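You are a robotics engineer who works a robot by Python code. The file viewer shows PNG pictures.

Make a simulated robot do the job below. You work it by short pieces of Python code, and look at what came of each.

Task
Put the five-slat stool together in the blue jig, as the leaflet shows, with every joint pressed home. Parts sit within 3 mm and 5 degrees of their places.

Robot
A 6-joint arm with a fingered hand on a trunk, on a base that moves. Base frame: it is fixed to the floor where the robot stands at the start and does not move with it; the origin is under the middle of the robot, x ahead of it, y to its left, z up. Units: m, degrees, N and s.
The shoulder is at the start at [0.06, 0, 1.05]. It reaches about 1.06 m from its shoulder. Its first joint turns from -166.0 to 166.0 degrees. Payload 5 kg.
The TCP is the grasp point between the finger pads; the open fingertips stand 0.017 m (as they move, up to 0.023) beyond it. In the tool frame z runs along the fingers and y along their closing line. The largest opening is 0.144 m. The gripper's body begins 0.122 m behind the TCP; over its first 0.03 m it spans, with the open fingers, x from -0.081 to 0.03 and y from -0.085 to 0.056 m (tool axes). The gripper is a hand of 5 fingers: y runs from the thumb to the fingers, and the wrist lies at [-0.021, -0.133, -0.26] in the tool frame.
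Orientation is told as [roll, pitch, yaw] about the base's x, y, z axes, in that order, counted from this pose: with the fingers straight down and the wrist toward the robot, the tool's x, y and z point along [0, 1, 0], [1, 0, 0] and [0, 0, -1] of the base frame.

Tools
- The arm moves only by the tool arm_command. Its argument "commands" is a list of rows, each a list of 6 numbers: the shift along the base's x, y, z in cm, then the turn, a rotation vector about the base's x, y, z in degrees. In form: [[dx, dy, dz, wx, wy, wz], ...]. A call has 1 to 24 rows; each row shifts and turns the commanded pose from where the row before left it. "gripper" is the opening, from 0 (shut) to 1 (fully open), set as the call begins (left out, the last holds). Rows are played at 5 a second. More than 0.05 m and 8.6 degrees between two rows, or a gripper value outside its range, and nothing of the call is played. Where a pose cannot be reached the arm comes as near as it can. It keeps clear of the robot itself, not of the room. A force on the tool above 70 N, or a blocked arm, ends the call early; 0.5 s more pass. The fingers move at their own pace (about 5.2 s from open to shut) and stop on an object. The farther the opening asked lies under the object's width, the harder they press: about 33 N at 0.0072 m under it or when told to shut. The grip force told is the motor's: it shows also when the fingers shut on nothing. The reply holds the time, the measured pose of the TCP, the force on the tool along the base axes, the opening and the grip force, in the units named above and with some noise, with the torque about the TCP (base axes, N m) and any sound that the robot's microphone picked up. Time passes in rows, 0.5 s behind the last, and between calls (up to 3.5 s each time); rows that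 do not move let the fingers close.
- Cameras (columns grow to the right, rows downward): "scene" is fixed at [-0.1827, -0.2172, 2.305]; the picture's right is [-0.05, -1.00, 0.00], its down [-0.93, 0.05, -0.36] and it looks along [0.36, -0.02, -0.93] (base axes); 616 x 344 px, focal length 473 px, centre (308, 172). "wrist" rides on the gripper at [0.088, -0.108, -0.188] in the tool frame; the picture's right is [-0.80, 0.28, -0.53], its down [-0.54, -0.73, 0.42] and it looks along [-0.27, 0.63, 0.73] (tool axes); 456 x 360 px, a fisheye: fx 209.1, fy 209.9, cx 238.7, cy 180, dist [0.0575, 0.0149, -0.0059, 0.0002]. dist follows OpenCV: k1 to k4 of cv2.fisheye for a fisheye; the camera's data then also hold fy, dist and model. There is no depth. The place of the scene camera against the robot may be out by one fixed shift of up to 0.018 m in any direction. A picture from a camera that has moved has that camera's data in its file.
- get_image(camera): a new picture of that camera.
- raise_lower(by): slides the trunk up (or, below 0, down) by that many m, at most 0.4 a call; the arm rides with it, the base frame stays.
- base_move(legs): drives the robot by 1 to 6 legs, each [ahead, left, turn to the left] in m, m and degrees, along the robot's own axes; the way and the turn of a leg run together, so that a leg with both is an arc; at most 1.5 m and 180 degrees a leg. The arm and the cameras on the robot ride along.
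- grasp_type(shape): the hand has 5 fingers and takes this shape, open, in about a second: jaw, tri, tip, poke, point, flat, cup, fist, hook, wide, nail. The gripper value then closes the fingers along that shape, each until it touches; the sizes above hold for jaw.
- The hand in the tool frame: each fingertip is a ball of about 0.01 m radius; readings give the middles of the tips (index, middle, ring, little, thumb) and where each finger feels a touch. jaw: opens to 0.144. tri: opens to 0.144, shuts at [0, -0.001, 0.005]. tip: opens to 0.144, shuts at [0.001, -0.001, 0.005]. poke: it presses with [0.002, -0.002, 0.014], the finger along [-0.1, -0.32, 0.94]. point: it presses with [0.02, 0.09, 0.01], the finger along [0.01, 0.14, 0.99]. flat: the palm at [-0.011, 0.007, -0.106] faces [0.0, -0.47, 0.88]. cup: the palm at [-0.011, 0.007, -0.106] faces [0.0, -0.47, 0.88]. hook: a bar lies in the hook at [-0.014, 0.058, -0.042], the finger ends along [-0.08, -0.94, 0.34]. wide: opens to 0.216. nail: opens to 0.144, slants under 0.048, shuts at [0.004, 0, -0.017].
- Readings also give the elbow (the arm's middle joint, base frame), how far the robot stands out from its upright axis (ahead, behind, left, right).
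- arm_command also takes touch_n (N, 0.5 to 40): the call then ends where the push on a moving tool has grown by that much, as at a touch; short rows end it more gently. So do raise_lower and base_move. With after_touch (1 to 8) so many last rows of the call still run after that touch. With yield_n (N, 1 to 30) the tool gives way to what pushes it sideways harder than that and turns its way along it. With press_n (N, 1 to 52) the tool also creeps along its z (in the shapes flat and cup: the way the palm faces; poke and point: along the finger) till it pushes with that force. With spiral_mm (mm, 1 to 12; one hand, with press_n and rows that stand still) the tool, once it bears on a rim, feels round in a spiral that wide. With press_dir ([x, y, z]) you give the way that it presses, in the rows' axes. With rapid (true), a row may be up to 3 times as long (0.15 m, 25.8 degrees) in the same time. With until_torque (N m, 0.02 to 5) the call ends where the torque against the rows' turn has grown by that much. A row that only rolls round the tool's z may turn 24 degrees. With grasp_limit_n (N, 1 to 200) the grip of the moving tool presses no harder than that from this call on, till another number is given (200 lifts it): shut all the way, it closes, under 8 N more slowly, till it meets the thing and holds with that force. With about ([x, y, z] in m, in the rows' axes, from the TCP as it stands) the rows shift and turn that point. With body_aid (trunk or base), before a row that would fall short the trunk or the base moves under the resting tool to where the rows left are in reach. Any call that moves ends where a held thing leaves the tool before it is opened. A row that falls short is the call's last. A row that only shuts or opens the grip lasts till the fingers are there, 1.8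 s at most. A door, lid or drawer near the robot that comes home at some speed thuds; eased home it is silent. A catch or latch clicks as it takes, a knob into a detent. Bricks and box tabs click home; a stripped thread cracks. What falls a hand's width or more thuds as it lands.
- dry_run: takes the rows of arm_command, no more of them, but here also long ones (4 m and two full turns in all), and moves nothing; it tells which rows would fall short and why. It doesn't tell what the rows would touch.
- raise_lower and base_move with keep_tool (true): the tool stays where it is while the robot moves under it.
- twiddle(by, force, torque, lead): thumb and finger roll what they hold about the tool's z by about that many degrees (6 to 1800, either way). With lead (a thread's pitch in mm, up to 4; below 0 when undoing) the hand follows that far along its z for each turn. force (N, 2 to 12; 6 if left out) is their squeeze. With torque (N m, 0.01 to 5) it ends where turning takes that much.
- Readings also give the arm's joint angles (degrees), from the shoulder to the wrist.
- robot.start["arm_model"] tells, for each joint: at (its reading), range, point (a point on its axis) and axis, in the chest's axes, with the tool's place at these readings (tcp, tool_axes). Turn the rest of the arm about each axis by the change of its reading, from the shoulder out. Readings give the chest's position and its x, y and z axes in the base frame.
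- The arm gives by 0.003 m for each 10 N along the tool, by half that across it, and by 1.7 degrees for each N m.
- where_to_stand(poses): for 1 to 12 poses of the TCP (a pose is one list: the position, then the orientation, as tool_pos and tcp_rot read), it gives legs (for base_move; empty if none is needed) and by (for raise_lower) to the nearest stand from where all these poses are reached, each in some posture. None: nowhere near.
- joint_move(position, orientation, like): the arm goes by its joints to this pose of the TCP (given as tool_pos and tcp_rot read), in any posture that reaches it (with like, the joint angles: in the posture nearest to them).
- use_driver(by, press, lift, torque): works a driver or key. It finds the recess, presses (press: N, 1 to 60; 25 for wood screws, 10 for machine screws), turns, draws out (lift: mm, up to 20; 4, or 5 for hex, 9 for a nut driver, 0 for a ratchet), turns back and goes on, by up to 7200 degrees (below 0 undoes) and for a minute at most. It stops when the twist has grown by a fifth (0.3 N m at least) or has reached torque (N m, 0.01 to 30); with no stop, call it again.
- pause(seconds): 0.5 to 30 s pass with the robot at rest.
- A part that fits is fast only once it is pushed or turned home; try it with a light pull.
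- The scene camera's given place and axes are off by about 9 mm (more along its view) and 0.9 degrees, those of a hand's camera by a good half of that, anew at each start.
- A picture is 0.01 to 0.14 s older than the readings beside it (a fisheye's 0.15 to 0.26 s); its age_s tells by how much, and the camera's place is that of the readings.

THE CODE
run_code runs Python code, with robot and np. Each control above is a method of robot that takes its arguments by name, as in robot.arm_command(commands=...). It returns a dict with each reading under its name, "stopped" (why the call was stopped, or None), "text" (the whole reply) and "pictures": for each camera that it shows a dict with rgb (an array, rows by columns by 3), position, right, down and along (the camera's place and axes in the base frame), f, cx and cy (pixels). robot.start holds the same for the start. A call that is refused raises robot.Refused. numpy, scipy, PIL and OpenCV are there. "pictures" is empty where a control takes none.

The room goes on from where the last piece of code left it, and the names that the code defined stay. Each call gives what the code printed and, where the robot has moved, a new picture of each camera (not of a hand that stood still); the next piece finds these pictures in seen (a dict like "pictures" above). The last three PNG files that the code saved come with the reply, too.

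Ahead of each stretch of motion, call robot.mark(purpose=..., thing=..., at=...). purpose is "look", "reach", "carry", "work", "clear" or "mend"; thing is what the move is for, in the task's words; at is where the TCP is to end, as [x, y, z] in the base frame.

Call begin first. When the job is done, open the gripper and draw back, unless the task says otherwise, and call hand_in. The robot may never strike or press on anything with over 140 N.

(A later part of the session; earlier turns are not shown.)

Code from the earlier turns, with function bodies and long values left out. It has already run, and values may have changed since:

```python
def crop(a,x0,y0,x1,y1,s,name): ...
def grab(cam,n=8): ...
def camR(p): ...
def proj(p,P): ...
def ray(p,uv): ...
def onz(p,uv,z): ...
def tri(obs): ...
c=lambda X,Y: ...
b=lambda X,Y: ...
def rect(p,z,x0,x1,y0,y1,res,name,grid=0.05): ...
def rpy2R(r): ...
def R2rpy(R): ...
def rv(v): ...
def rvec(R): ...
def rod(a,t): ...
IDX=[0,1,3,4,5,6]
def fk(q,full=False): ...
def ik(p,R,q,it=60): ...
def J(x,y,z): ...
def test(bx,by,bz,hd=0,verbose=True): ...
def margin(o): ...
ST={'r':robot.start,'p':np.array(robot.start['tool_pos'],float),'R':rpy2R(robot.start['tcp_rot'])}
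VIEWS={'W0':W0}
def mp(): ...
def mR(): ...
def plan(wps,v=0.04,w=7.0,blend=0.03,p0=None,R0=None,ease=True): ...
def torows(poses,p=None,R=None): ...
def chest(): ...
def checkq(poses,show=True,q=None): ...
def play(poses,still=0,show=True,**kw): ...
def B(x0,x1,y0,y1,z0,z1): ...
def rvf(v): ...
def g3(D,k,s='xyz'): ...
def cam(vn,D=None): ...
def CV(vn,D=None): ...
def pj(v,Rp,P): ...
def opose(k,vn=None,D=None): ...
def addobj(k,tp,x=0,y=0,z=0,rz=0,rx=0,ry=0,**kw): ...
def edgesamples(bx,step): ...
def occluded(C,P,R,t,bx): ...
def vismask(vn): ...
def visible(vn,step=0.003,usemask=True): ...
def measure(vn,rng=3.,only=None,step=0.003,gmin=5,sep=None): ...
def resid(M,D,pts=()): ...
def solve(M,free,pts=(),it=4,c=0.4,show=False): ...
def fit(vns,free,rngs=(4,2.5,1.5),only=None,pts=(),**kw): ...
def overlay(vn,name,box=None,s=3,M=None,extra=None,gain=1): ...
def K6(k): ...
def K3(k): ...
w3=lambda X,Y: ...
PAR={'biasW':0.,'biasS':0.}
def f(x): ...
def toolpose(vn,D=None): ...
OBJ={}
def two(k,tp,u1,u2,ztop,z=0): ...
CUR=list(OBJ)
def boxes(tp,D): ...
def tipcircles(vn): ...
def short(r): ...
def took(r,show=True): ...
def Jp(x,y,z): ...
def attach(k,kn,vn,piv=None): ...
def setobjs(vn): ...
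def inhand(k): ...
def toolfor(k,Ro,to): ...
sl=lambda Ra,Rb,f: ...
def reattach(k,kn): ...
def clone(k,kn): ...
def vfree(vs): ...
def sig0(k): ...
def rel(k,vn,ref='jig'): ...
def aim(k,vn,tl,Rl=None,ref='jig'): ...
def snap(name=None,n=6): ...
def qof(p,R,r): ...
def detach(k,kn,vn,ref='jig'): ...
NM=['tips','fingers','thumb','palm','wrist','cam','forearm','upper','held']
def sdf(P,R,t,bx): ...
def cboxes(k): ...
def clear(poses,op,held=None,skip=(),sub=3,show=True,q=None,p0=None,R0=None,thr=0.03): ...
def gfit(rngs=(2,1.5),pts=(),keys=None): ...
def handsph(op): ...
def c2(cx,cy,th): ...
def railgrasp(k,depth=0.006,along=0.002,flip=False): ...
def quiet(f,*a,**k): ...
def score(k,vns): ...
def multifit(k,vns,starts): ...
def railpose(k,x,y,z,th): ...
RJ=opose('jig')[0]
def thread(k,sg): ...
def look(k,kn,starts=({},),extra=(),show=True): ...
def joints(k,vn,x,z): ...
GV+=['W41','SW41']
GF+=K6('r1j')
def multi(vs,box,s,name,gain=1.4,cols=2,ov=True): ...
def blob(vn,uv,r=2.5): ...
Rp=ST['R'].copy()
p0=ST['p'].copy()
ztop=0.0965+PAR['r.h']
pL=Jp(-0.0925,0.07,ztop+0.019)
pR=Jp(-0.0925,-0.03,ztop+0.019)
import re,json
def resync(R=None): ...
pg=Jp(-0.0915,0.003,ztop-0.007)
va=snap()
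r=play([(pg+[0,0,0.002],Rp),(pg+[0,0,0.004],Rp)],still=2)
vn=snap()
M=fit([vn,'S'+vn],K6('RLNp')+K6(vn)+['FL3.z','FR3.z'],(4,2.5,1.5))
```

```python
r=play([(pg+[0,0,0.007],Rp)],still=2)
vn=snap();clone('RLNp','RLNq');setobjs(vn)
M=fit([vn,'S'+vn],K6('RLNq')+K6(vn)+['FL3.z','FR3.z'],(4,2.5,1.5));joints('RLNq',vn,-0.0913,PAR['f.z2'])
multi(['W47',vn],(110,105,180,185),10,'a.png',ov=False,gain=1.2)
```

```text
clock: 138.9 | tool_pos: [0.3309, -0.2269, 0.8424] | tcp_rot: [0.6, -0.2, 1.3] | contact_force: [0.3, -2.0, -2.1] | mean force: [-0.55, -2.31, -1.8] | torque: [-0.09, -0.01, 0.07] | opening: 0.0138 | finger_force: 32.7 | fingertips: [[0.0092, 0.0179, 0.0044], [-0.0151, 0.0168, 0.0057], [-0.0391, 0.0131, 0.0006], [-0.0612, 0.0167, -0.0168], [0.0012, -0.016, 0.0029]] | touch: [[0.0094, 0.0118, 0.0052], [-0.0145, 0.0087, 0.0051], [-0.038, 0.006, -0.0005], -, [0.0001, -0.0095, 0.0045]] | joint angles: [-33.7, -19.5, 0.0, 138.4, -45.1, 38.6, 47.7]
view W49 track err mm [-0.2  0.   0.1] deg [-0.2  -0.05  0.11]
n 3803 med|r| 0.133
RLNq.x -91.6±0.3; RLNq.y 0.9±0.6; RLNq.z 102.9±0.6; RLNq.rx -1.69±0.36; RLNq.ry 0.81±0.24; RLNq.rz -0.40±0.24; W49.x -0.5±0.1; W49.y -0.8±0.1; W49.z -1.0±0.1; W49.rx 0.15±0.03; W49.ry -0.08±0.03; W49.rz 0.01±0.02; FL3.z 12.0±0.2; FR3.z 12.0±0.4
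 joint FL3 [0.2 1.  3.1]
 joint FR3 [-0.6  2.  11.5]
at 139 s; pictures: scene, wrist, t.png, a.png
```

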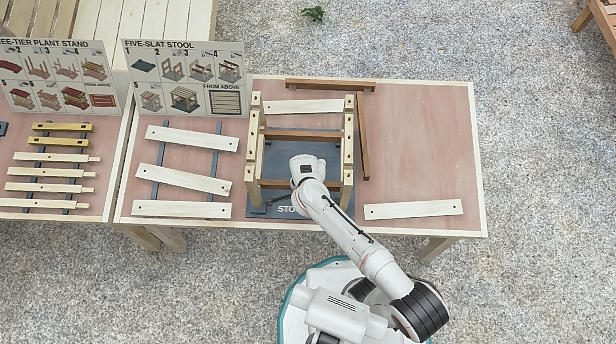

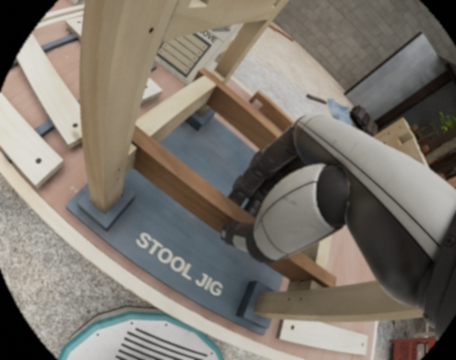

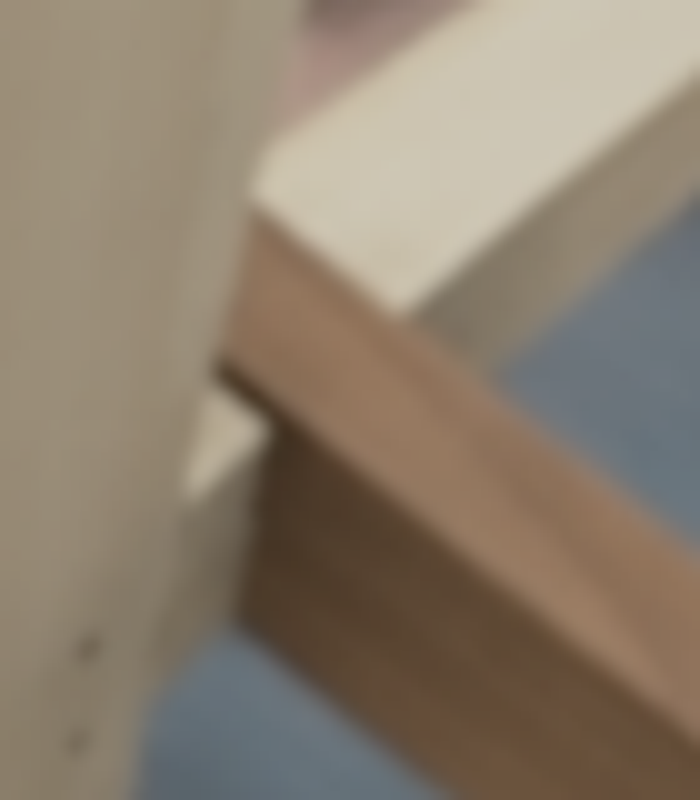

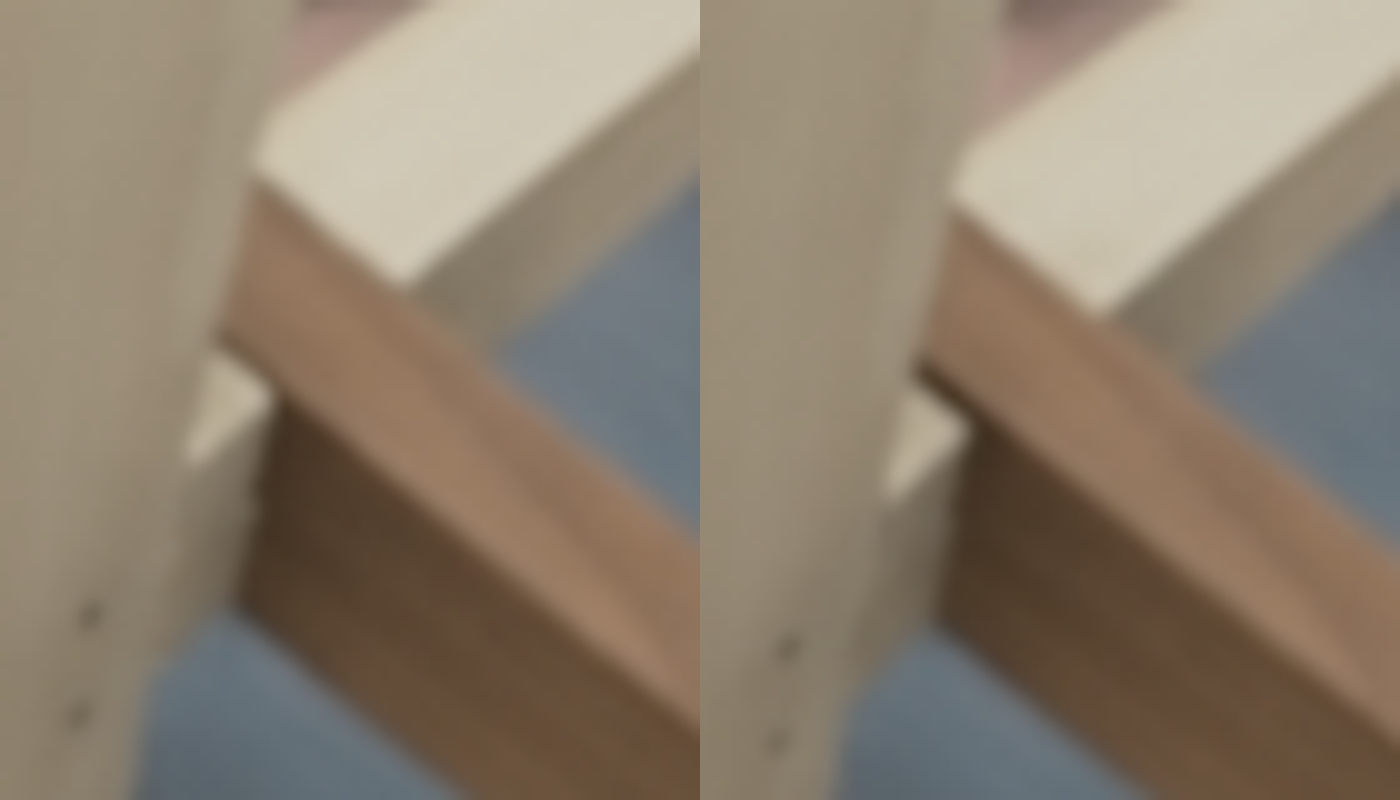

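```python
pg2=pg+RJ@np.array([0,-0.0007,0])
r=play(plan([(pg2+[0,0,-0.008],Rp)],v=0.004,ease=False),still=1)
robot.mark(purpose='clear',thing='second lower rail',at=(pg2+[0,0,0.25]).tolist())
r=play([(pg2,Rp)],still=3,gripper=0.22)
CUR[CUR.index('RLNq')]='RLN';clone('RLN','RLN2')
vn=snap();M=fit([vn,'S'+vn],K6('RLN2')+K6(vn)+K6('RLF2'),(3,1.5));joints('RLN2',vn,-0.0913,PAR['f.z2']);joints('RLF2',vn,0.0913,PAR['f.z2'])
overlay(vn,'a.png',(30,50,380,340),4,M,gain=1.3)
print(ST['r']['chest position'],ST['r']['trunk travel left (down, up)'])
for k in['r3c','r4','sA','sB','sC','sD','sE']: print(k,rel(k,vn))
```

```text
clock: 140.0 | tool_pos: [0.3314, -0.2265, 0.8346] | tcp_rot: [0.9, -0.6, 1.3] | contact_force: [-4.5, -4.3, 16.1] | torque: [-0.02, -0.01, 0.07] | opening: 0.0139 | finger_force: 33.3 | fingertips: [[0.0092, 0.0179, 0.0044], [-0.0151, 0.0168, 0.0057], [-0.0391, 0.0131, 0.0006], [-0.0612, 0.0167, -0.0168], [0.0008, -0.0172, 0.0027]] | touch: [[0.0099, 0.011, 0.0054], [-0.0139, 0.0082, 0.0056], [-0.0387, 0.0059, 0.0001], -, [0.0001, -0.0097, 0.0034]] | joint angles: [-33.5, -19.0, 0.0, 139.4, -46.1, 36.6, 50.0]
clock: 141.3 | tool_pos: [0.3304, -0.2262, 0.836] | tcp_rot: [0.8, -0.2, 1.2] | contact_force: [0.1, -0.4, -0.2] | mean force: [0.21, -0.25, 0.11] | torque: [0.03, -0.01, 0.06] | opening: 0.0326 | finger_force: 0.1 | fingertips: [[0.009, 0.0255, 0.0059], [-0.0152, 0.0256, 0.005], [-0.0396, 0.0274, -0.0001], [-0.0609, 0.0294, -0.0171], [0.0, -0.0269, 0.0041]] | joint angles: [-33.7, -18.9, 0.0, 138.9, -45.8, 37.5, 49.3]
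view W50 track err mm [-0.2  0.2  0. ] deg [-0.07 -0.1  -0.01]
n 3910 med|r| 0.118
RLN2.x -90.9±0.3; RLN2.y 1.0±0.5; RLN2.z 96.6±0.7; RLN2.rx -0.10±0.37; RLN2.ry -0.20±0.23; RLN2.rz -0.19±0.23; W50.x 0.3±0.1; W50.y 0.4±0.1; W50.z -0.1±0.1; W50.rx 0.10±0.03; W50.ry -0.09±0.02; W50.rz 0.01±0.02; RLF2.x 91.3±0.4; RLF2.y 0.3±0.4; RLF2.z 97.1±0.4; RLF2.rx 0.12±0.27; RLF2.ry -0.98±0.42; RLF2.rz 0.07±0.29
 joint FL3 [-0.1  0.5  0.9]
 joint FR3 [0.2 1.3 1.2]
 joint FL3 [-1.4 -0.2  1.7]
 joint FR3 [0.1 0.4 1.2]
[-0.1097, -0.4188, 0.9192] [-0.329, 0.261]
r3c (array([ 0.15  , -0.2157,  0.    ]), array([  0.    ,   0.    , -84.9051]))
r4 (array([ 0.3562, -0.0916,  0.    ]), array([ 0.    ,  0.    , -0.4922]))
sA (array([0.1119, 0.4086, 0.0119]), array([ 0.    ,  0.    , -6.8703]))
sB (array([-0.0484,  0.4176,  0.0118]), array([  0.    ,   0.    , -10.4087]))
sC (array([-0.1578,  0.4094,  0.0124]), array([0.    , 0.    , 0.2552]))
sD (array([ 0.2671, -0.0067,  0.    ]), array([0.    , 0.    , 4.0987]))
sE (array([-0.1236, -0.3928,  0.    ]), array([0.   , 0.   , 5.796]))
at 141 s; pictures: scene, wrist, a.png
```

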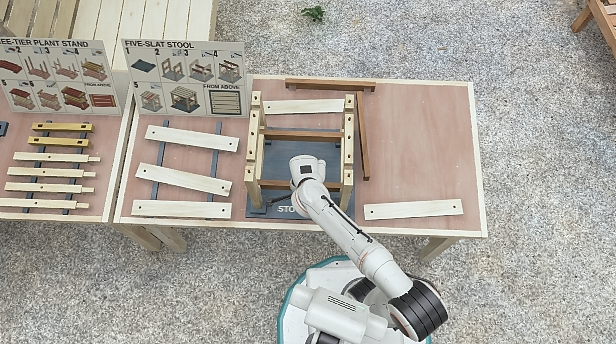

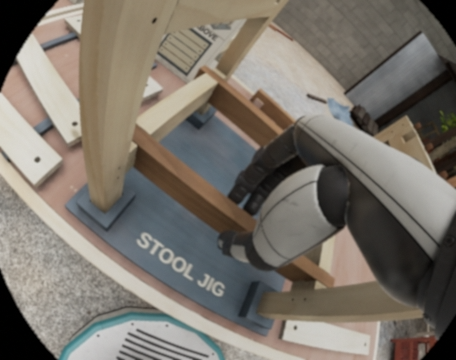

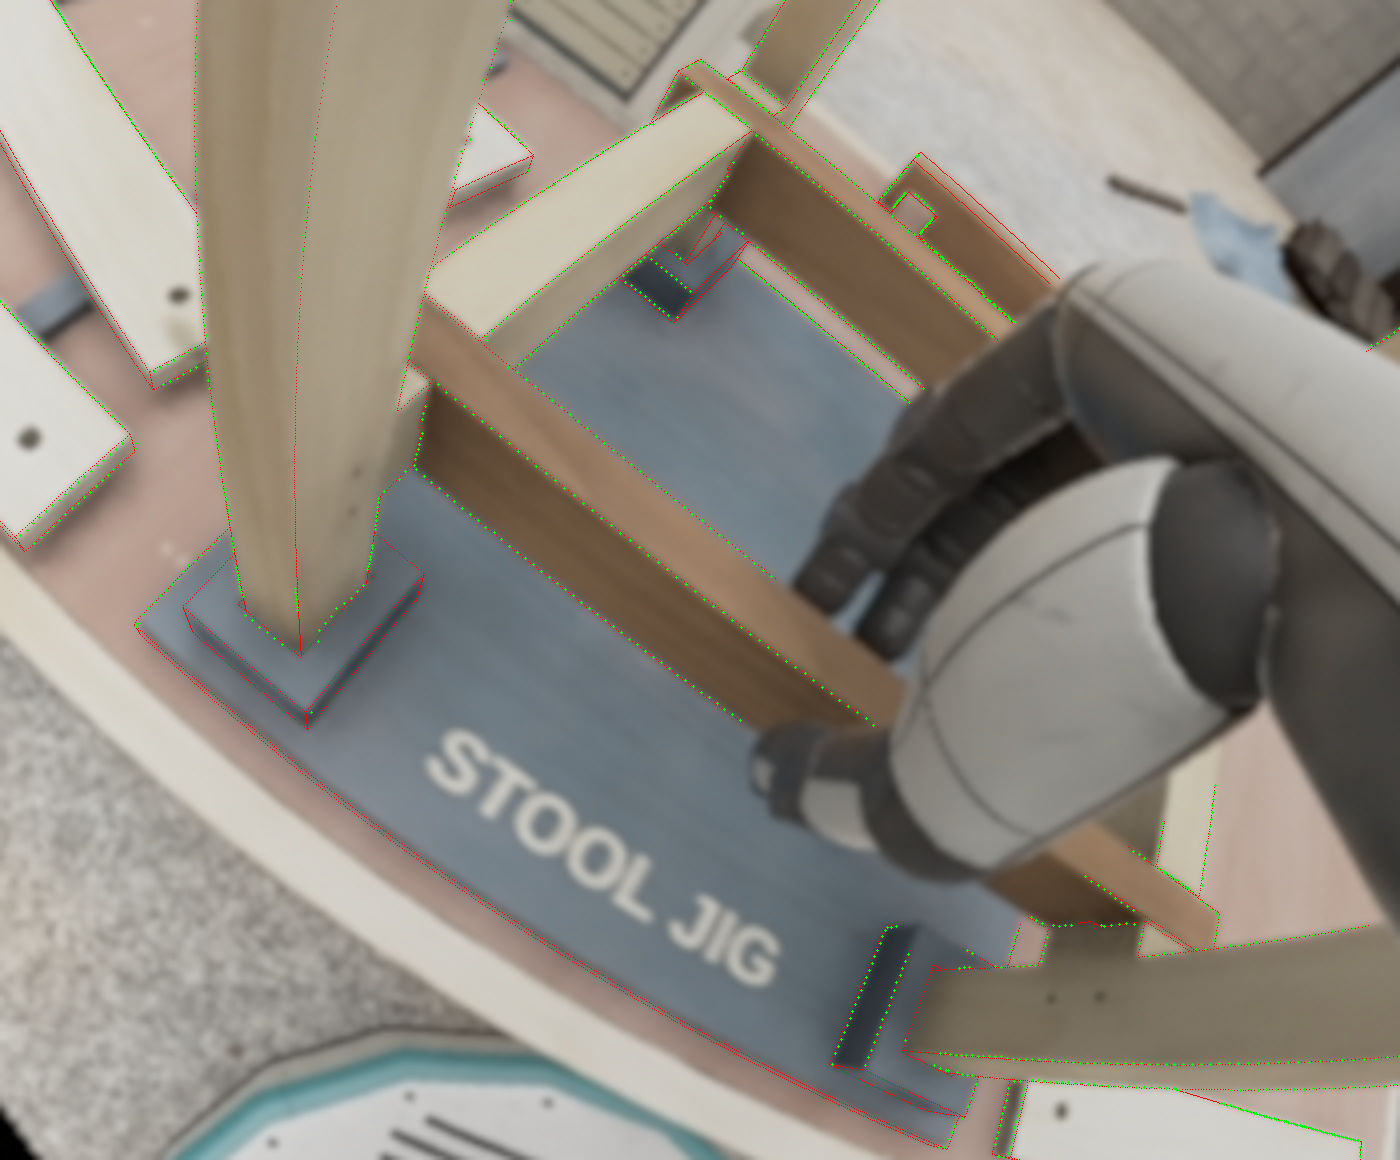

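```python
GV+=['W50','SW50'];GF+=K6('RLN2')+K6('FL3')+K6('FR3')
def obst(skip=(),extra=()):
    G={k:(*opose(k),cboxes(k)) for k in CUR if OBJ[k].get('par')!='tool' and k not in skip}
    Rj,tj=opose('jig');G['leaflet']=(Rj,tj,np.array([B(.21,.40,.2,1.2,0,.27)]))
    for n,b_ in extra: G[n]=(Rj,tj,np.array([b_]))
    return G
UF=('UF',B(.082,.101,-.172,.172,.266,.312));UN=('UN',B(-.082,-.101,-.172,.172,.266,.312));TOP=('TOP',B(-.15,.15,-.172,.172,.311,.324))
def evalpose(p,R,st,G,op,seeds=((0,60,-60),(0,60,60),(60,80,-150),(-60,80,150),(0,120,160),(0,120,-160))):
    c=np.array(st[:3]);Rc=rv([0,0,st[3] if len(st)>3 else 0]);pl=Rc.T@(p-c);Rl=Rc.T@R;HS=handsph(op)
    w=pl+Rl@np.array([-0.021,-0.133,-0.26]);a1=-np.degrees(np.arctan2(w[1],w[0]-0.06))
    if np.linalg.norm(w-[.061,0,0])>0.768: return None
    for s in seeds:
        q,e=ik(pl,Rl,[a1,30,0,80,*s],it=40)
        if e<1e-4 and q[5]>0:
            P=fk(q,True)[2]@Rc.T+c
            C=np.vstack([HS[:,:3]@R.T+p,np.linspace(P[5],P[4],12),np.linspace(P[4],P[3],3),np.linspace(P[3],P[1],6)])
            rad=np.r_[HS[:,3],np.linspace(.044,.05,12),[.065]*9];nm=np.r_[HS[:,4],[6]*15,[7]*6];b_=[]
            for k,gq in G.items():
                d=sdf(C,*gq)-rad;b_.append((round(d.min()*1e3),NM[int(nm[d.argmin()])]+'-'+k))
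            return sorted(b_)[:2],q
    return None
def show_(n,r): print(n,None if r is None else (r[0],r[1][IDX].round(0)))
st0=(-0.11,-0.42,0.92)
for al in(0.0,0.03,0.05):
  for tl in(0,8):
    g,R=railgrasp('r3c',0.008,al,True);R=R@rv([tl,0,0])
    show_(('r3',al,tl,R2rpy(R).round(0)),evalpose(g,R,st0,obst(['r3c']),0.032))
for st in[(-0.11,-0.42,0.92),(-0.11,-0.42,1.17),(-0.11,-0.1,0.92),(-0.11,-0.1,1.05),(-0.11,-0.1,1.17),(-0.02,-0.42,1.17),(-0.02,-0.1,1.17),(0,-0.6,1.17)]:
  for al,tl in((0,0),(0,-10),(0.04,0),(0.04,-10)):
    g,R=railgrasp('r4',0.008,al);R=rv([0,0,4])@R@rv([tl,0,0])
    show_(('r4',st,al,tl),evalpose(g,R,st,obst(['r4','r3c'],[UN]),0.032))
print(R2rpy(R))
```

```text
('r3', 0.0, 0, array([ 0.,  0., 90.])) ([(-12, 'fingers-FR3'), (-3, 'tips-jig')], array([  16.,   42.,   76.,    9.,   92., -147.]))
('r3', 0.0, 8, array([ 0.,  8., 90.])) ([(-18, 'fingers-FR3'), (-4, 'tips-jig')], array([  13.,   40.,   78.,    5.,   86., -139.]))
('r3', 0.03, 0, array([ 0.,  0., 90.])) ([(-2, 'fingers-FR3'), (0, 'tips-jig')], array([  15.,   47.,   67.,    8.,   95., -145.]))
('r3', 0.03, 8, array([ 0.,  8., 90.])) ([(-7, 'fingers-FR3'), (-3, 'tips-jig')], array([  12.,   45.,   69.,    3.,   89., -139.]))
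('r3', 0.05, 0, array([ 0.,  0., 90.])) ([(14, 'tips-jig'), (15, 'fingers-FR3')], array([  15.,   51.,   60.,    6.,   98., -144.]))
('r3', 0.05, 8, array([ 0.,  8., 90.])) ([(12, 'tips-jig'), (13, 'fingers-FR3')], array([  12.,   48.,   63.,    2.,   92., -138.]))
('r4', (-0.11, -0.42, 0.92), 0, 0) ([(-28, 'forearm-FR3'), (25, 'tips-sD')], array([ -3.,  49.,  64., -15.,  35.,   0.]))
('r4', (-0.11, -0.42, 0.92), 0, -10) ([(-47, 'forearm-FR3'), (23, 'tips-sD')], array([ -4.,  43.,  78., -22.,  14.,  18.]))
('r4', (-0.11, -0.42, 0.92), 0.04, 0) ([(-6, 'forearm-FR3'), (28, 'tips-sD')], array([ -7.,  50.,  62., -19.,  37.,   5.]))
('r4', (-0.11, -0.42, 0.92), 0.04, -10) ([(-14, 'forearm-FR3'), (25, 'tips-sD')], array([ -7.,  44.,  76., -31.,  17.,  28.]))
('r4', (-0.11, -0.42, 1.17), 0, 0) ([(-5, 'forearm-FR3'), (25, 'tips-sD')], array([ -3.,  73.,  58., -18.,  14.,  14.]))
('r4', (-0.11, -0.42, 1.17), 0, -10) ([(-41, 'forearm-FR3'), (23, 'tips-sD')], array([  -4.,   69.,   70., -150.,    9.,  150.]))
('r4', (-0.11, -0.42, 1.17), 0.04, 0) ([(10, 'forearm-FR3'), (28, 'tips-sD')], array([ -7.,  74.,  56., -24.,  17.,  22.]))
('r4', (-0.11, -0.42, 1.17), 0.04, -10) ([(-5, 'forearm-FR3'), (25, 'tips-sD')], array([  -7.,   70.,   68., -129.,    9.,  130.]))
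('r4', (-0.11, -0.1, 0.92), 0, 0) ([(-20, 'forearm-UN'), (-12, 'forearm-FR3')], array([ 22.,  62.,  41.,   5.,  50., -43.]))
('r4', (-0.11, -0.1, 0.92), 0, -10) ([(-26, 'forearm-FR3'), (9, 'forearm-UN')], array([ 23.,  53.,  61.,  30.,  31., -58.]))
('r4', (-0.11, -0.1, 0.92), 0.04, 0) ([(-6, 'forearm-UN'), (24, 'forearm-FR3')], array([ 19.,  59.,  47.,   4.,  46., -39.]))
('r4', (-0.11, -0.1, 0.92), 0.04, -10) ([(11, 'wrist-FR3'), (16, 'forearm-UN')], array([ 20.,  51.,  64.,  30.,  27., -54.]))
('r4', (-0.11, -0.1, 1.05), 0, 0) ([(-8, 'forearm-FR3'), (25, 'tips-sD')], array([ 22.,  71.,  43.,  13.,  38., -46.]))
('r4', (-0.11, -0.1, 1.05), 0, -10) ([(-25, 'forearm-FR3'), (23, 'tips-sD')], array([ 23.,  64.,  60.,  50.,  22., -75.]))
('r4', (-0.11, -0.1, 1.05), 0.04, 0) ([(25, 'forearm-FR3'), (28, 'tips-sD')], array([ 19.,  68.,  48.,  13.,  34., -42.]))
('r4', (-0.11, -0.1, 1.05), 0.04, -10) ([(11, 'forearm-FR3'), (25, 'tips-sD')], array([ 20.,  62.,  64.,  53.,  19., -74.]))
('r4', (-0.11, -0.1, 1.17), 0, 0) ([(-6, 'forearm-FR3'), (25, 'tips-sD')], array([ 22.,  87.,  30.,  16.,  35., -48.]))
('r4', (-0.11, -0.1, 1.17), 0, -10) ([(-24, 'forearm-FR3'), (23, 'tips-sD')], array([ 23.,  79.,  50.,  65.,  20., -89.]))
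('r4', (-0.11, -0.1, 1.17), 0.04, 0) ([(26, 'forearm-FR3'), (28, 'tips-sD')], array([ 19.,  83.,  38.,  17.,  30., -44.]))
('r4', (-0.11, -0.1, 1.17), 0.04, -10) ([(11, 'forearm-FR3'), (25, 'tips-sD')], array([ 20.,  77.,  55.,  73.,  16., -94.]))
('r4', (-0.02, -0.42, 1.17), 0, 0) ([(10, 'forearm-FR3'), (25, 'tips-sD')], array([  -4.,   60.,   85., -118.,    4.,  121.]))
('r4', (-0.02, -0.42, 1.17), 0, -10) None
('r4', (-0.02, -0.42, 1.17), 0.04, 0) ([(25, 'forearm-FR3'), (28, 'tips-sD')], array([ -8.,  61.,  83., -96.,   6., 100.]))
('r4', (-0.02, -0.42, 1.17), 0.04, -10) ([(-1, 'forearm-FR3'), (25, 'tips-sD')], array([  -8.,   60.,   91., -162.,   22.,  159.]))
('r4', (-0.02, -0.1, 1.17), 0, 0) ([(8, 'forearm-FR3'), (25, 'tips-sD')], array([ 25.,  68.,  68.,  52.,  19., -80.]))
('r4', (-0.02, -0.1, 1.17), 0, -10) ([(-25, 'forearm-FR3'), (23, 'tips-sD')], array([  27.,   66.,   77.,  106.,   23., -136.]))
('r4', (-0.02, -0.1, 1.17), 0.04, 0) ([(28, 'tips-sD'), (34, 'forearm-FR3')], array([ 22.,  66.,  72.,  57.,  16., -80.]))
('r4', (-0.02, -0.1, 1.17), 0.04, -10) ([(11, 'wrist-FR3'), (25, 'tips-sD')], array([  23.,   65.,   80.,  117.,   21., -144.]))
('r4', (0, -0.6, 1.17), 0, 0) ([(9, 'forearm-FR3'), (25, 'tips-sD')], array([-21.,  62.,  80., -82.,  16.,  92.]))
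('r4', (0, -0.6, 1.17), 0, -10) ([(-35, 'forearm-FR3'), (23, 'tips-sD')], array([ -23.,   62.,   87., -133.,   25.,  139.]))
('r4', (0, -0.6, 1.17), 0.04, 0) ([(16, 'forearm-FR3'), (28, 'tips-sD')], array([-24.,  65.,  75., -72.,  19.,  83.]))
('r4', (0, -0.6, 1.17), 0.04, -10) ([(-11, 'forearm-FR3'), (25, 'tips-sD')], array([ -26.,   64.,   82., -122.,   26.,  130.]))
[  0.     -10.      -1.6696]
at 141 s; pictures: none, as the robot has not moved
```

```python
def slatgrasp(k,along=0.0,flip=False,dz=0.016):
    R,t=opose(k);return t+R@np.array([0,along,dz]),rpy2R([0,0,PAR[k+'.rz']+(180 if flip else 0)])
G=obst(['sD','r3c','r4','jig'],[UN,UF])
for st in[(0.0,-0.25,1.17),(0.04,-0.25,1.17),(0.07,-0.25,1.17),(0.04,-0.25,1.1),(0.07,-0.1,1.17),(0.07,-0.42,1.17),(0.1,0.0,1.17),(0.1,-0.5,1.17)]:
    for yw in(0,-20,20):
        g,R=slatgrasp('sD',0,True);R=rv([0,0,yw])@R
        show_(('sD',st,yw),evalpose(g,R,st,G,0.07))
for st in[(0.0,-0.25,1.17),(0.05,-0.25,1.17),(0.05,-0.4,1.17)]:
    for tl in(0,-10,-20):
        g,R=slatgrasp('sD',0,False);R=R@rv([tl,0,0])
        show_(('sD front',st,tl),evalpose(g,R,st,G,0.07))
crop(VIEWS['W0']['rgb'],0,0,200,300,4,'a.png');crop(VIEWS['SW4']['rgb'],90,190,500,344,3.5,'b.png');crop(VIEWS['SW2']['rgb'],0,170,350,344,4,'c.png')
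```

```text
('sD', (0.0, -0.25, 1.17), 0) None
('sD', (0.0, -0.25, 1.17), -20) None
('sD', (0.0, -0.25, 1.17), 20) None
('sD', (0.04, -0.25, 1.17), 0) ([(70, 'forearm-UF'), (80, 'fingers-FL3')], array([  0.,  84.,  40., -37., 115., 143.]))
('sD', (0.04, -0.25, 1.17), -20) ([(71, 'forearm-UF'), (79, 'fingers-FL3')], array([  4.,  84.,  40., -27., 113., 157.]))
('sD', (0.04, -0.25, 1.17), 20) ([(70, 'fingers-RLF2'), (79, 'forearm-UF')], array([ -4.,  80.,  47., -44., 108., 133.]))
('sD', (0.07, -0.25, 1.17), 0) ([(80, 'fingers-FL3'), (83, 'fingers-RLF2')], array([  0.,  76.,  54., -32., 104., 148.]))
('sD', (0.07, -0.25, 1.17), -20) ([(79, 'fingers-FL3'), (89, 'fingers-RLF2')], array([  4.,  76.,  54., -22., 103., 161.]))
('sD', (0.07, -0.25, 1.17), 20) ([(70, 'fingers-RLF2'), (85, 'wrist-leaflet')], array([ -4.,  74.,  59., -40., 100., 138.]))
('sD', (0.04, -0.25, 1.1), 0) ([(59, 'upper-UN'), (62, 'forearm-UF')], array([  0.,  74.,  48., -39., 117., 142.]))
('sD', (0.04, -0.25, 1.1), -20) ([(59, 'upper-UN'), (63, 'forearm-UF')], array([  4.,  74.,  48., -28., 115., 157.]))
('sD', (0.04, -0.25, 1.1), 20) ([(69, 'forearm-UF'), (70, 'fingers-RLF2')], array([ -4.,  71.,  54., -45., 111., 131.]))
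('sD', (0.07, -0.1, 1.17), 0) ([(80, 'fingers-FL3'), (83, 'fingers-RLF2')], array([ 12.,  80.,  47., -42., 109., 136.]))
('sD', (0.07, -0.1, 1.17), -20) ([(78, 'forearm-UF'), (79, 'fingers-FL3')], array([ 16.,  82.,  42., -34., 113., 147.]))
('sD', (0.07, -0.1, 1.17), 20) ([(70, 'fingers-RLF2'), (85, 'wrist-leaflet')], array([  9.,  75.,  57., -47.,  99., 129.]))
('sD', (0.07, -0.42, 1.17), 0) ([(80, 'fingers-FL3'), (83, 'fingers-RLF2')], array([-14.,  81.,  45., -26., 110., 157.]))
('sD', (0.07, -0.42, 1.17), -20) None
('sD', (0.07, -0.42, 1.17), 20) ([(70, 'fingers-RLF2'), (84, 'forearm-UF')], array([-18.,  80.,  46., -36., 110., 143.]))
('sD', (0.1, 0.0, 1.17), 0) ([(80, 'fingers-FL3'), (83, 'fingers-RLF2')], array([ 21.,  80.,  47., -46., 107., 130.]))
('sD', (0.1, 0.0, 1.17), -20) ([(70, 'forearm-UF'), (74, 'forearm-FL3')], array([ 24.,  84.,  38., -40., 116., 139.]))
('sD', (0.1, 0.0, 1.17), 20) ([(70, 'fingers-RLF2'), (85, 'wrist-leaflet')], array([ 18.,  74.,  59., -50.,  94., 125.]))
('sD', (0.1, -0.5, 1.17), 0) ([(80, 'fingers-FL3'), (83, 'fingers-RLF2')], array([-21.,  80.,  47., -21., 106., 163.]))
('sD', (0.1, -0.5, 1.17), -20) None
('sD', (0.1, -0.5, 1.17), 20) ([(70, 'fingers-RLF2'), (85, 'wrist-leaflet')], array([-24.,  81.,  46., -32., 110., 149.]))
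('sD front', (0.0, -0.25, 1.17), 0) None
('sD front', (0.0, -0.25, 1.17), -10) None
('sD front', (0.0, -0.25, 1.17), -20) ([(-12, 'forearm-UF'), (-6, 'wrist-RLF2')], array([  5.,  59., 114., 160.,  58., 165.]))
('sD front', (0.05, -0.25, 1.17), 0) None
('sD front', (0.05, -0.25, 1.17), -10) ([(-52, 'forearm-UF'), (27, 'cam-RLF2')], array([  5.,  53., 119., 163.,  46., 169.]))
('sD front', (0.05, -0.25, 1.17), -20) ([(-18, 'forearm-UF'), (-6, 'wrist-RLF2')], array([  6.,  58., 122., 157.,  66., 162.]))
('sD front', (0.05, -0.4, 1.17), 0) ([(-21, 'forearm-UF'), (34, 'cam-FL3')], array([ -14.,   52.,  112., -160.,   25.,  162.]))
('sD front', (0.05, -0.4, 1.17), -10) None
('sD front', (0.05, -0.4, 1.17), -20) None
at 141 s; pictures: a.png, b.png, c.png
```

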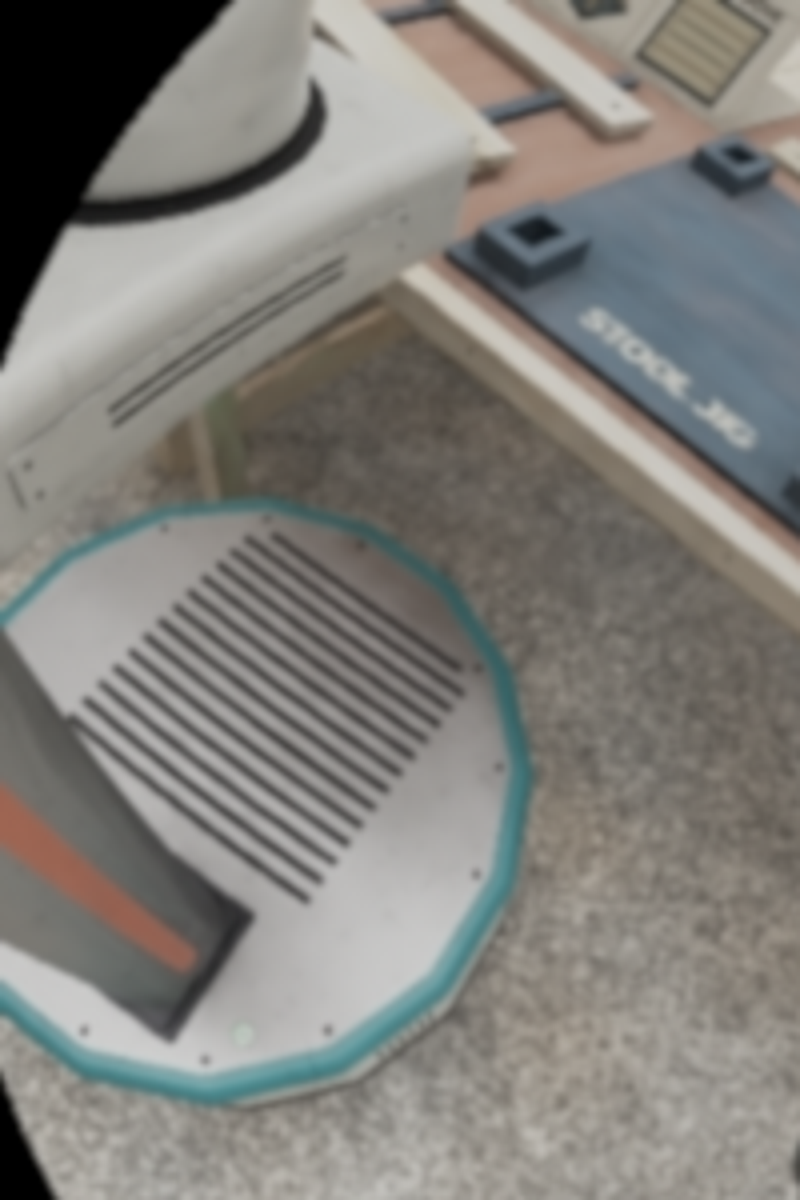

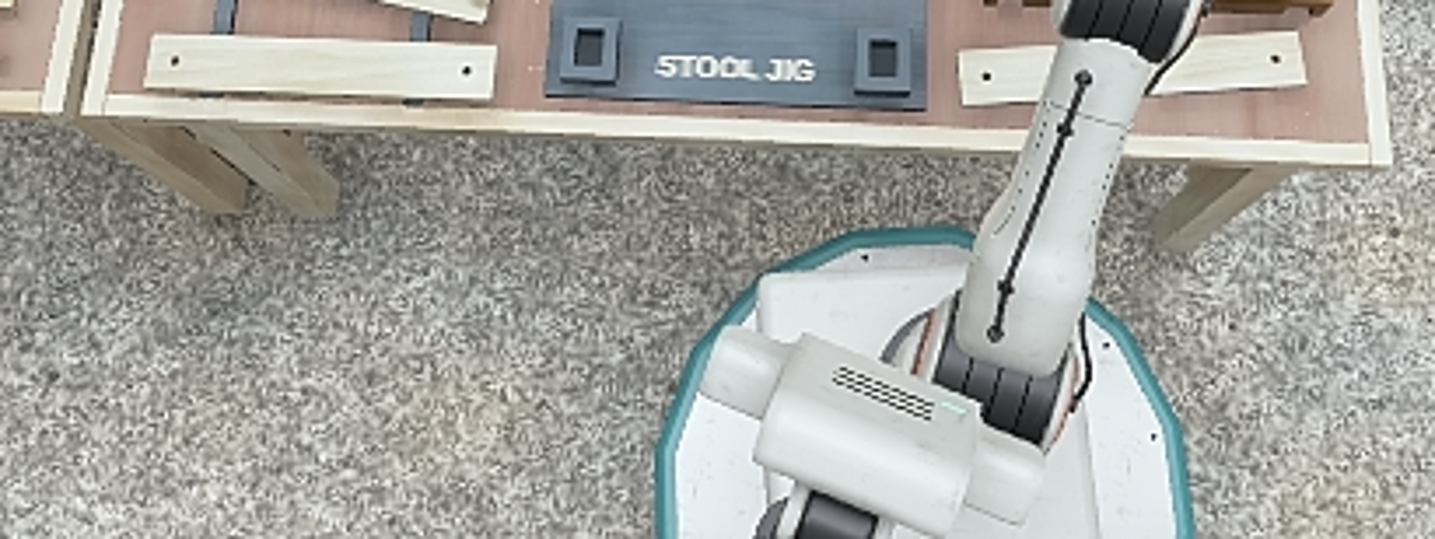

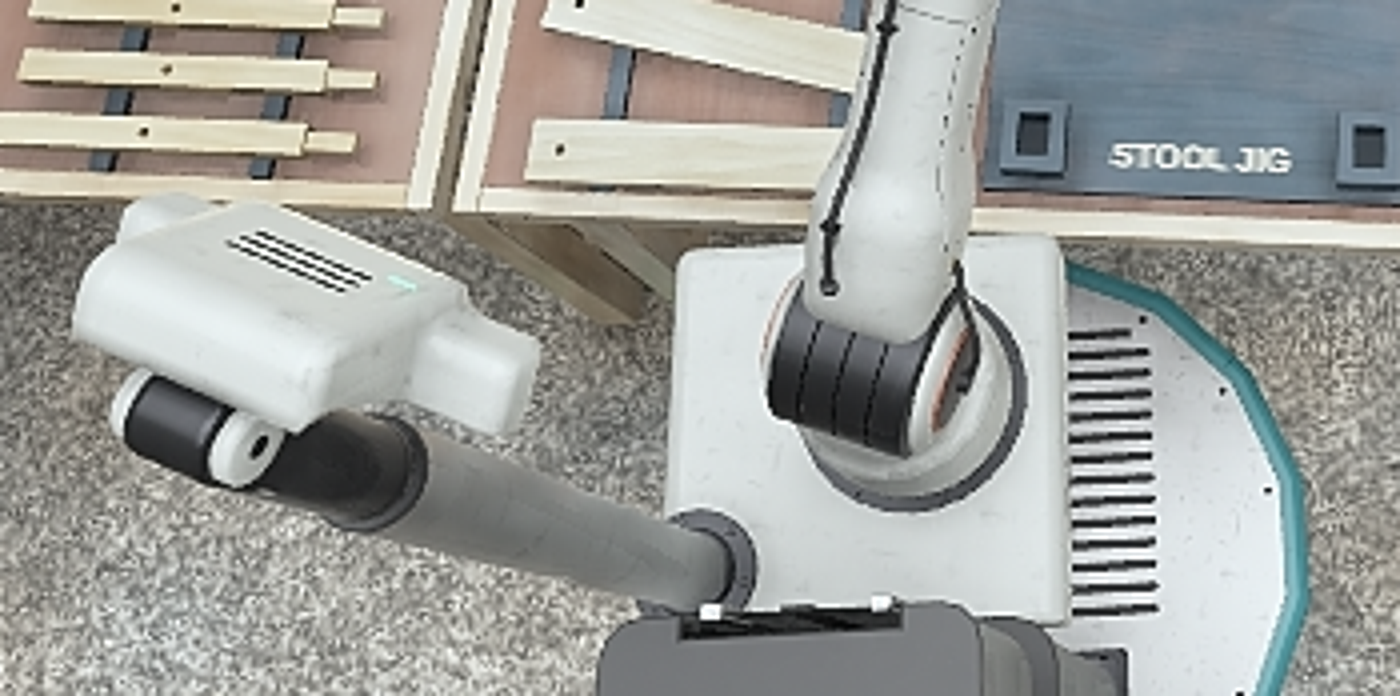

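```python
G=obst(['r3c'])
for al in(0.02,0.03,0.04):
  for tl in(0,-8,-12):
   for ro in(0,8):
    g,R=railgrasp('r3c',0.007,al,True);R=rv([0,0,4])@R@rv([tl,0,0])@rv([0,ro,0])
    show_(('r3',al,tl,ro),evalpose(g,R,st0,G,0.03))
G=obst(['r4','r3c'],[UN])
for st in[(-0.11,-0.42,0.92),(-0.11,-0.42,1.05),(-0.11,-0.42,1.15)]:
  for al,tl,ro in((0,8,0),(0.02,8,0),(0.02,8,-10),(0.02,0,-12),(0.02,6,-15),(0.0,6,-15),(0.03,0,-15)):
    g,R=railgrasp('r4',0.013,al);R=rv([0,0,4])@R@rv([tl,0,0])@rv([0,ro,0])
    show_(('r4',st,al,tl,ro),evalpose(g,R,st,G,0.032))
```

```text
('r3', 0.02, 0, 0) ([(-11, 'fingers-FR3'), (2, 'tips-jig')], array([  15.,   47.,   67.,    5.,   98., -149.]))
('r3', 0.02, 0, 8) ([(-8, 'fingers-FR3'), (3, 'tips-jig')], array([  14.,   54.,   55.,   -3.,  110., -147.]))
('r3', 0.02, -8, 0) ([(-4, 'fingers-FR3'), (5, 'tips-jig')], array([  18.,   51.,   64.,    8.,  105., -156.]))
('r3', 0.02, -8, 8) ([(-2, 'fingers-FR3'), (6, 'tips-jig')], array([  17.,   58.,   51.,   -1.,  118., -153.]))
('r3', 0.02, -12, 0) ([(0, 'fingers-FR3'), (7, 'tips-jig')], array([  19.,   53.,   62.,    9.,  109., -159.]))
('r3', 0.02, -12, 8) ([(1, 'fingers-FR3'), (8, 'tips-jig')], array([  18.,   60.,   49.,   -0.,  122., -157.]))
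('r3', 0.03, 0, 0) ([(-5, 'fingers-FR3'), (1, 'tips-jig')], array([  15.,   49.,   64.,    5.,   99., -149.]))
('r3', 0.03, 0, 8) ([(2, 'fingers-FR3'), (2, 'tips-jig')], array([  14.,   56.,   51.,   -4.,  112., -147.]))
('r3', 0.03, -8, 0) ([(0, 'fingers-FR3'), (5, 'tips-jig')], array([  18.,   52.,   61.,    7.,  106., -155.]))
('r3', 0.03, -8, 8) ([(5, 'fingers-FR3'), (6, 'tips-jig')], array([  17.,   61.,   47.,   -2.,  120., -153.]))
('r3', 0.03, -12, 0) ([(3, 'fingers-FR3'), (7, 'tips-jig')], array([  19.,   55.,   59.,    8.,  110., -158.]))
('r3', 0.03, -12, 8) ([(8, 'fingers-FR3'), (8, 'tips-jig')], array([  18.,   63.,   44.,   -1.,  124., -156.]))
('r3', 0.04, 0, 0) ([(4, 'fingers-FR3'), (5, 'tips-jig')], array([  15.,   51.,   61.,    4.,  101., -149.]))
('r3', 0.04, 0, 8) ([(6, 'tips-jig'), (12, 'fingers-FR3')], array([  14.,   59.,   47.,   -5.,  115., -147.]))
('r3', 0.04, -8, 0) ([(8, 'fingers-FR3'), (8, 'tips-jig')], array([  18.,   54.,   57.,    7.,  108., -155.]))
('r3', 0.04, -8, 8) ([(9, 'tips-jig'), (14, 'fingers-FR3')], array([  17.,   63.,   42.,   -3.,  123., -153.]))
('r3', 0.04, -12, 0) ([(10, 'fingers-FR3'), (10, 'tips-jig')], array([  19.,   57.,   55.,    8.,  112., -157.]))
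('r3', 0.04, -12, 8) ([(11, 'tips-jig'), (16, 'fingers-FR3')], array([  18.,   66.,   39.,   -3.,  127., -156.]))
('r4', (-0.11, -0.42, 0.92), 0, 8, 0) ([(-20, 'forearm-FR3'), (7, 'forearm-UN')], array([ -3.,  56.,  49., -17.,  53.,  -8.]))
('r4', (-0.11, -0.42, 0.92), 0.02, 8, 0) ([(-16, 'forearm-FR3'), (3, 'forearm-UN')], array([ -5.,  57.,  48., -18.,  54.,  -6.]))
('r4', (-0.11, -0.42, 0.92), 0.02, 8, -10) ([(-19, 'forearm-FR3'), (-6, 'forearm-UN')], array([ -8.,  59.,  44., -32.,  58.,  -2.]))
('r4', (-0.11, -0.42, 0.92), 0.02, 0, -12) ([(15, 'forearm-FR3'), (24, 'tips-sD')], array([-10.,  52.,  60., -39.,  42.,  15.]))
('r4', (-0.11, -0.42, 0.92), 0.02, 6, -15) ([(-11, 'forearm-FR3'), (-2, 'forearm-UN')], array([-10.,  58.,  48., -39.,  56.,   3.]))
('r4', (-0.11, -0.42, 0.92), 0.0, 6, -15) ([(-4, 'forearm-FR3'), (5, 'forearm-UN')], array([ -9.,  56.,  50., -38.,  54.,   3.]))
('r4', (-0.11, -0.42, 0.92), 0.03, 0, -15) ([(16, 'forearm-FR3'), (19, 'forearm-UN')], array([-11.,  53.,  58., -44.,  45.,  17.]))
('r4', (-0.11, -0.42, 1.05), 0, 8, 0) ([(3, 'forearm-FR3'), (24, 'tips-sD')], array([ -3.,  66.,  51., -14.,  40.,  -3.]))
('r4', (-0.11, -0.42, 1.05), 0.02, 8, 0) ([(5, 'forearm-FR3'), (26, 'tips-sD')], array([ -5.,  66.,  50., -16.,  41.,  -1.]))
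('r4', (-0.11, -0.42, 1.05), 0.02, 8, -10) ([(26, 'forearm-FR3'), (26, 'tips-sD')], array([ -8.,  68.,  47., -32.,  46.,   7.]))
('r4', (-0.11, -0.42, 1.05), 0.02, 0, -12) ([(24, 'tips-sD'), (27, 'forearm-FR3')], array([-10.,  62.,  61., -46.,  31.,  29.]))
('r4', (-0.11, -0.42, 1.05), 0.02, 6, -15) ([(25, 'tips-sD'), (38, 'forearm-FR3')], array([-10.,  67.,  49., -41.,  44.,  14.]))
('r4', (-0.11, -0.42, 1.05), 0.0, 6, -15) ([(24, 'tips-sD'), (25, 'forearm-FR3')], array([ -9.,  66.,  51., -41.,  42.,  14.]))
('r4', (-0.11, -0.42, 1.05), 0.03, 0, -15) ([(25, 'tips-sD'), (44, 'forearm-FR3')], array([-11.,  63.,  59., -51.,  35.,  31.]))
('r4', (-0.11, -0.42, 1.15), 0, 8, 0) ([(12, 'forearm-FR3'), (24, 'tips-sD')], array([ -3.,  77.,  45., -13.,  34.,  -0.]))
('r4', (-0.11, -0.42, 1.15), 0.02, 8, 0) ([(14, 'forearm-FR3'), (26, 'tips-sD')], array([ -5.,  78.,  44., -15.,  35.,   2.]))
('r4', (-0.11, -0.42, 1.15), 0.02, 8, -10) ([(26, 'tips-sD'), (33, 'forearm-FR3')], array([ -8.,  79.,  40., -33.,  41.,  11.]))
('r4', (-0.11, -0.42, 1.15), 0.02, 0, -12) ([(24, 'tips-sD'), (31, 'forearm-FR3')], array([-10.,  73.,  55., -53.,  26.,  39.]))
('r4', (-0.11, -0.42, 1.15), 0.02, 6, -15) ([(25, 'tips-sD'), (44, 'forearm-FR3')], array([-10.,  79.,  42., -43.,  40.,  19.]))
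('r4', (-0.11, -0.42, 1.15), 0.0, 6, -15) ([(24, 'tips-sD'), (31, 'forearm-FR3')], array([ -9.,  77.,  45., -43.,  38.,  19.]))
('r4', (-0.11, -0.42, 1.15), 0.03, 0, -15) ([(25, 'tips-sD'), (49, 'forearm-FR3')], array([-11.,  75.,  53., -57.,  31.,  40.]))
at 141 s; pictures: none, as the robot has not moved
```

```python
Rp=ST['R'].copy();p0=ST['p'].copy()
took(robot.raise_lower(by=0.13));ST['p']=p0+[0,0,0.13]
print(ST['p']);resync(Rp)
g,Rg=railgrasp('r4',0.017,0.022);Rg=rv([0,0,4])@Rg@rv([2,0,0])@rv([0,-15,0]);g=g+Rg@np.array([0,-0.001,0])
PP=plan([(Jp(-0.02,0.0,0.31),sl(Rp,Rg,0.15)),(Jp(0.23,-0.005,0.30),sl(Rp,Rg,0.6)),(g+[-0.01,0.01,0.13],Rg),(g+[0,0,0.04],Rg)],v=0.045,blend=0.08)
w_,q=clear(PP,0.036,thr=0.05)
clear([(g,Rg)],0.036,p0=PP[-1][0],R0=Rg,q=q,thr=0.05)
print(robot.dry_run(commands=torows(PP+[(g,Rg)]))['text'])
```

```text
clock: 143.4 | tool_pos: [0.3315, -0.2261, 0.9662] | tcp_rot: [0.8, -0.2, 1.2] | contact_force: [0.2, -1.0, -0.3] | torque: [0.0, -0.02, 0.0] | opening: 0.033 | finger_force: 0.0 | fingertips: [[0.009, 0.0255, 0.0059], [-0.0147, 0.026, 0.005], [-0.0396, 0.0274, -0.0001], [-0.0609, 0.0294, -0.0171], [0.0, -0.0269, 0.0041]] | joint angles: [-33.6, -19.0, 0.0, 139.1, -45.8, 37.3, 49.4]
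[ 0.3309 -0.2271  0.9659]
cmd [ 0.3311 -0.2275  0.966 ] meas [ 0.3315 -0.2261  0.9662]
0 [-0.075  0.001  0.275] [-32. -18. 136. -44.  38.  46.] dq3  fingers-FR3 65
1 [-0.041  0.001  0.292] [-29. -14. 130. -42.  40.  39.] dq6  tips-FR3 66
2 [-0.002 -0.     0.304] [-26.  -9. 124. -40.  41.  34.] dq6  tips-FR3 66
3 [ 0.04  -0.001  0.307] [-24.  -3. 117. -39.  41.  31.] dq6  tips-FR3 66
4 [ 0.083 -0.002  0.306] [-22.   4. 110. -39.  42.  28.] dq6  tips-FR3 66
5 [ 0.126 -0.003  0.304] [-20.  10. 103. -38.  43.  25.] dq7  tips-FR3 65
6 [ 0.168 -0.004  0.302] [-19.  17.  95. -38.  45.  21.] dq8  tips-FR3 69
7 [ 0.208 -0.007  0.295] [-17.  23.  87. -38.  47.  18.] dq7  tips-FR3 88
8 [ 0.242 -0.014  0.277] [-16.  29.  80. -39.  47.  17.] dq6  tips-FR3 113
9 [ 0.27  -0.025  0.249] [-15.  34.  76. -40.  47.  17.] dq5  cam-FL3 100
10 [ 0.296 -0.037  0.218] [-14.  40.  71. -41.  46.  17.] dq5  cam-FL3 81
11 [ 0.32  -0.049  0.185] [-13.  46.  66. -42.  45.  17.] dq5  cam-FL3 70
12 [ 0.339 -0.059  0.149] [-12.  51.  62. -43.  44.  17.] dq5  cam-FL3 68
13 [ 0.349 -0.065  0.11 ] [-11.  56.  60. -45.  42.  19.] dq4  tips-r4 47
14 [ 0.354 -0.068  0.082] [-11.  59.  59. -45.  40.  21.] dq2  tips-r4 22
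15 [ 0.355 -0.07   0.068] [-11.  60.  58. -46.  39.  22.] dq1  tips-r4 12 tips-sD 49 forearm-FR3 50 tips-table 50
0 [ 0.355 -0.07   0.028] [-11.  64.  57. -48.  36.  26.] dq3  tips-r4 7 tips-table 10 tips-sD 20 forearm-FR3 32
every row is in reach
fingertips at the last pose, as now bent (base frame): [[0.795, -0.332, 0.721], [0.795, -0.355, 0.728], [0.796, -0.377, 0.739], [0.799, -0.394, 0.761], [0.742, -0.339, 0.727]]
at 143 s; pictures: scene, wrist
```

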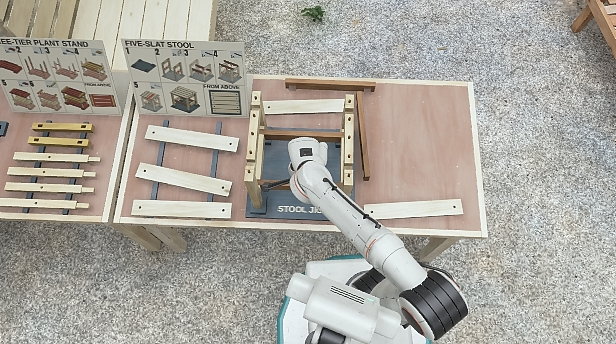

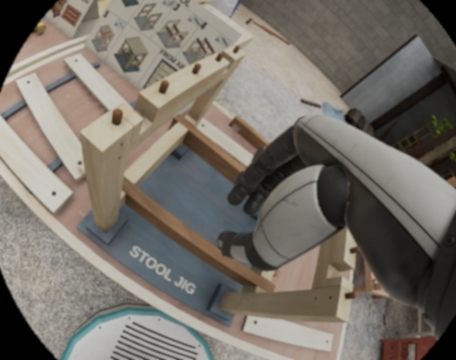

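```python
robot.mark(purpose='reach',thing='first upper rail',at=g.tolist())
play(PP,gripper=0.25)
vn=snap();M=fit([vn,'S'+vn],K6(vn)+K3('r4'),(4,2,1.5));GV+=[vn,'S'+vn]
err=toolpose(vn)[1]-ST['p'];print(err)
overlay(vn,'a.png',(30,50,380,360),4,M,extra=tipcircles(vn))
```

```text
clock: 147.4 | tool_pos: [0.7707, -0.3378, 0.7694] | tcp_rot: [-14.9, 1.8, -1.5] | contact_force: [-0.4, -0.8, -0.2] | torque: [0.0, -0.01, 0.02] | opening: 0.0365 | finger_force: 0.1 | fingertips: [[0.0095, 0.0274, 0.0063], [-0.0145, 0.0275, 0.0048], [-0.0393, 0.0288, 0.0007], [-0.0609, 0.0314, -0.0161], [0.0003, -0.0288, 0.0036]] | joint angles: [-10.7, 60.2, 0.0, 57.9, -45.6, 39.0, 22.0]
view W51 track err mm [0.7 0.7 0.2] deg [ 0.11 -0.14  0.05]
n 2149 med|r| 0.113
W51.x -1.5±0.1; W51.y 0.8±0.3; W51.z -0.5±0.2; W51.rx 0.04±0.07; W51.ry -0.11±0.09; W51.rz -0.03±0.03; r4.x 768.4±0.1; r4.y -360.9±0.3; r4.rz -5.70±0.06
[-0.0008  0.0014 -0.0003]
at 147 s; pictures: scene, wrist, a.png
```

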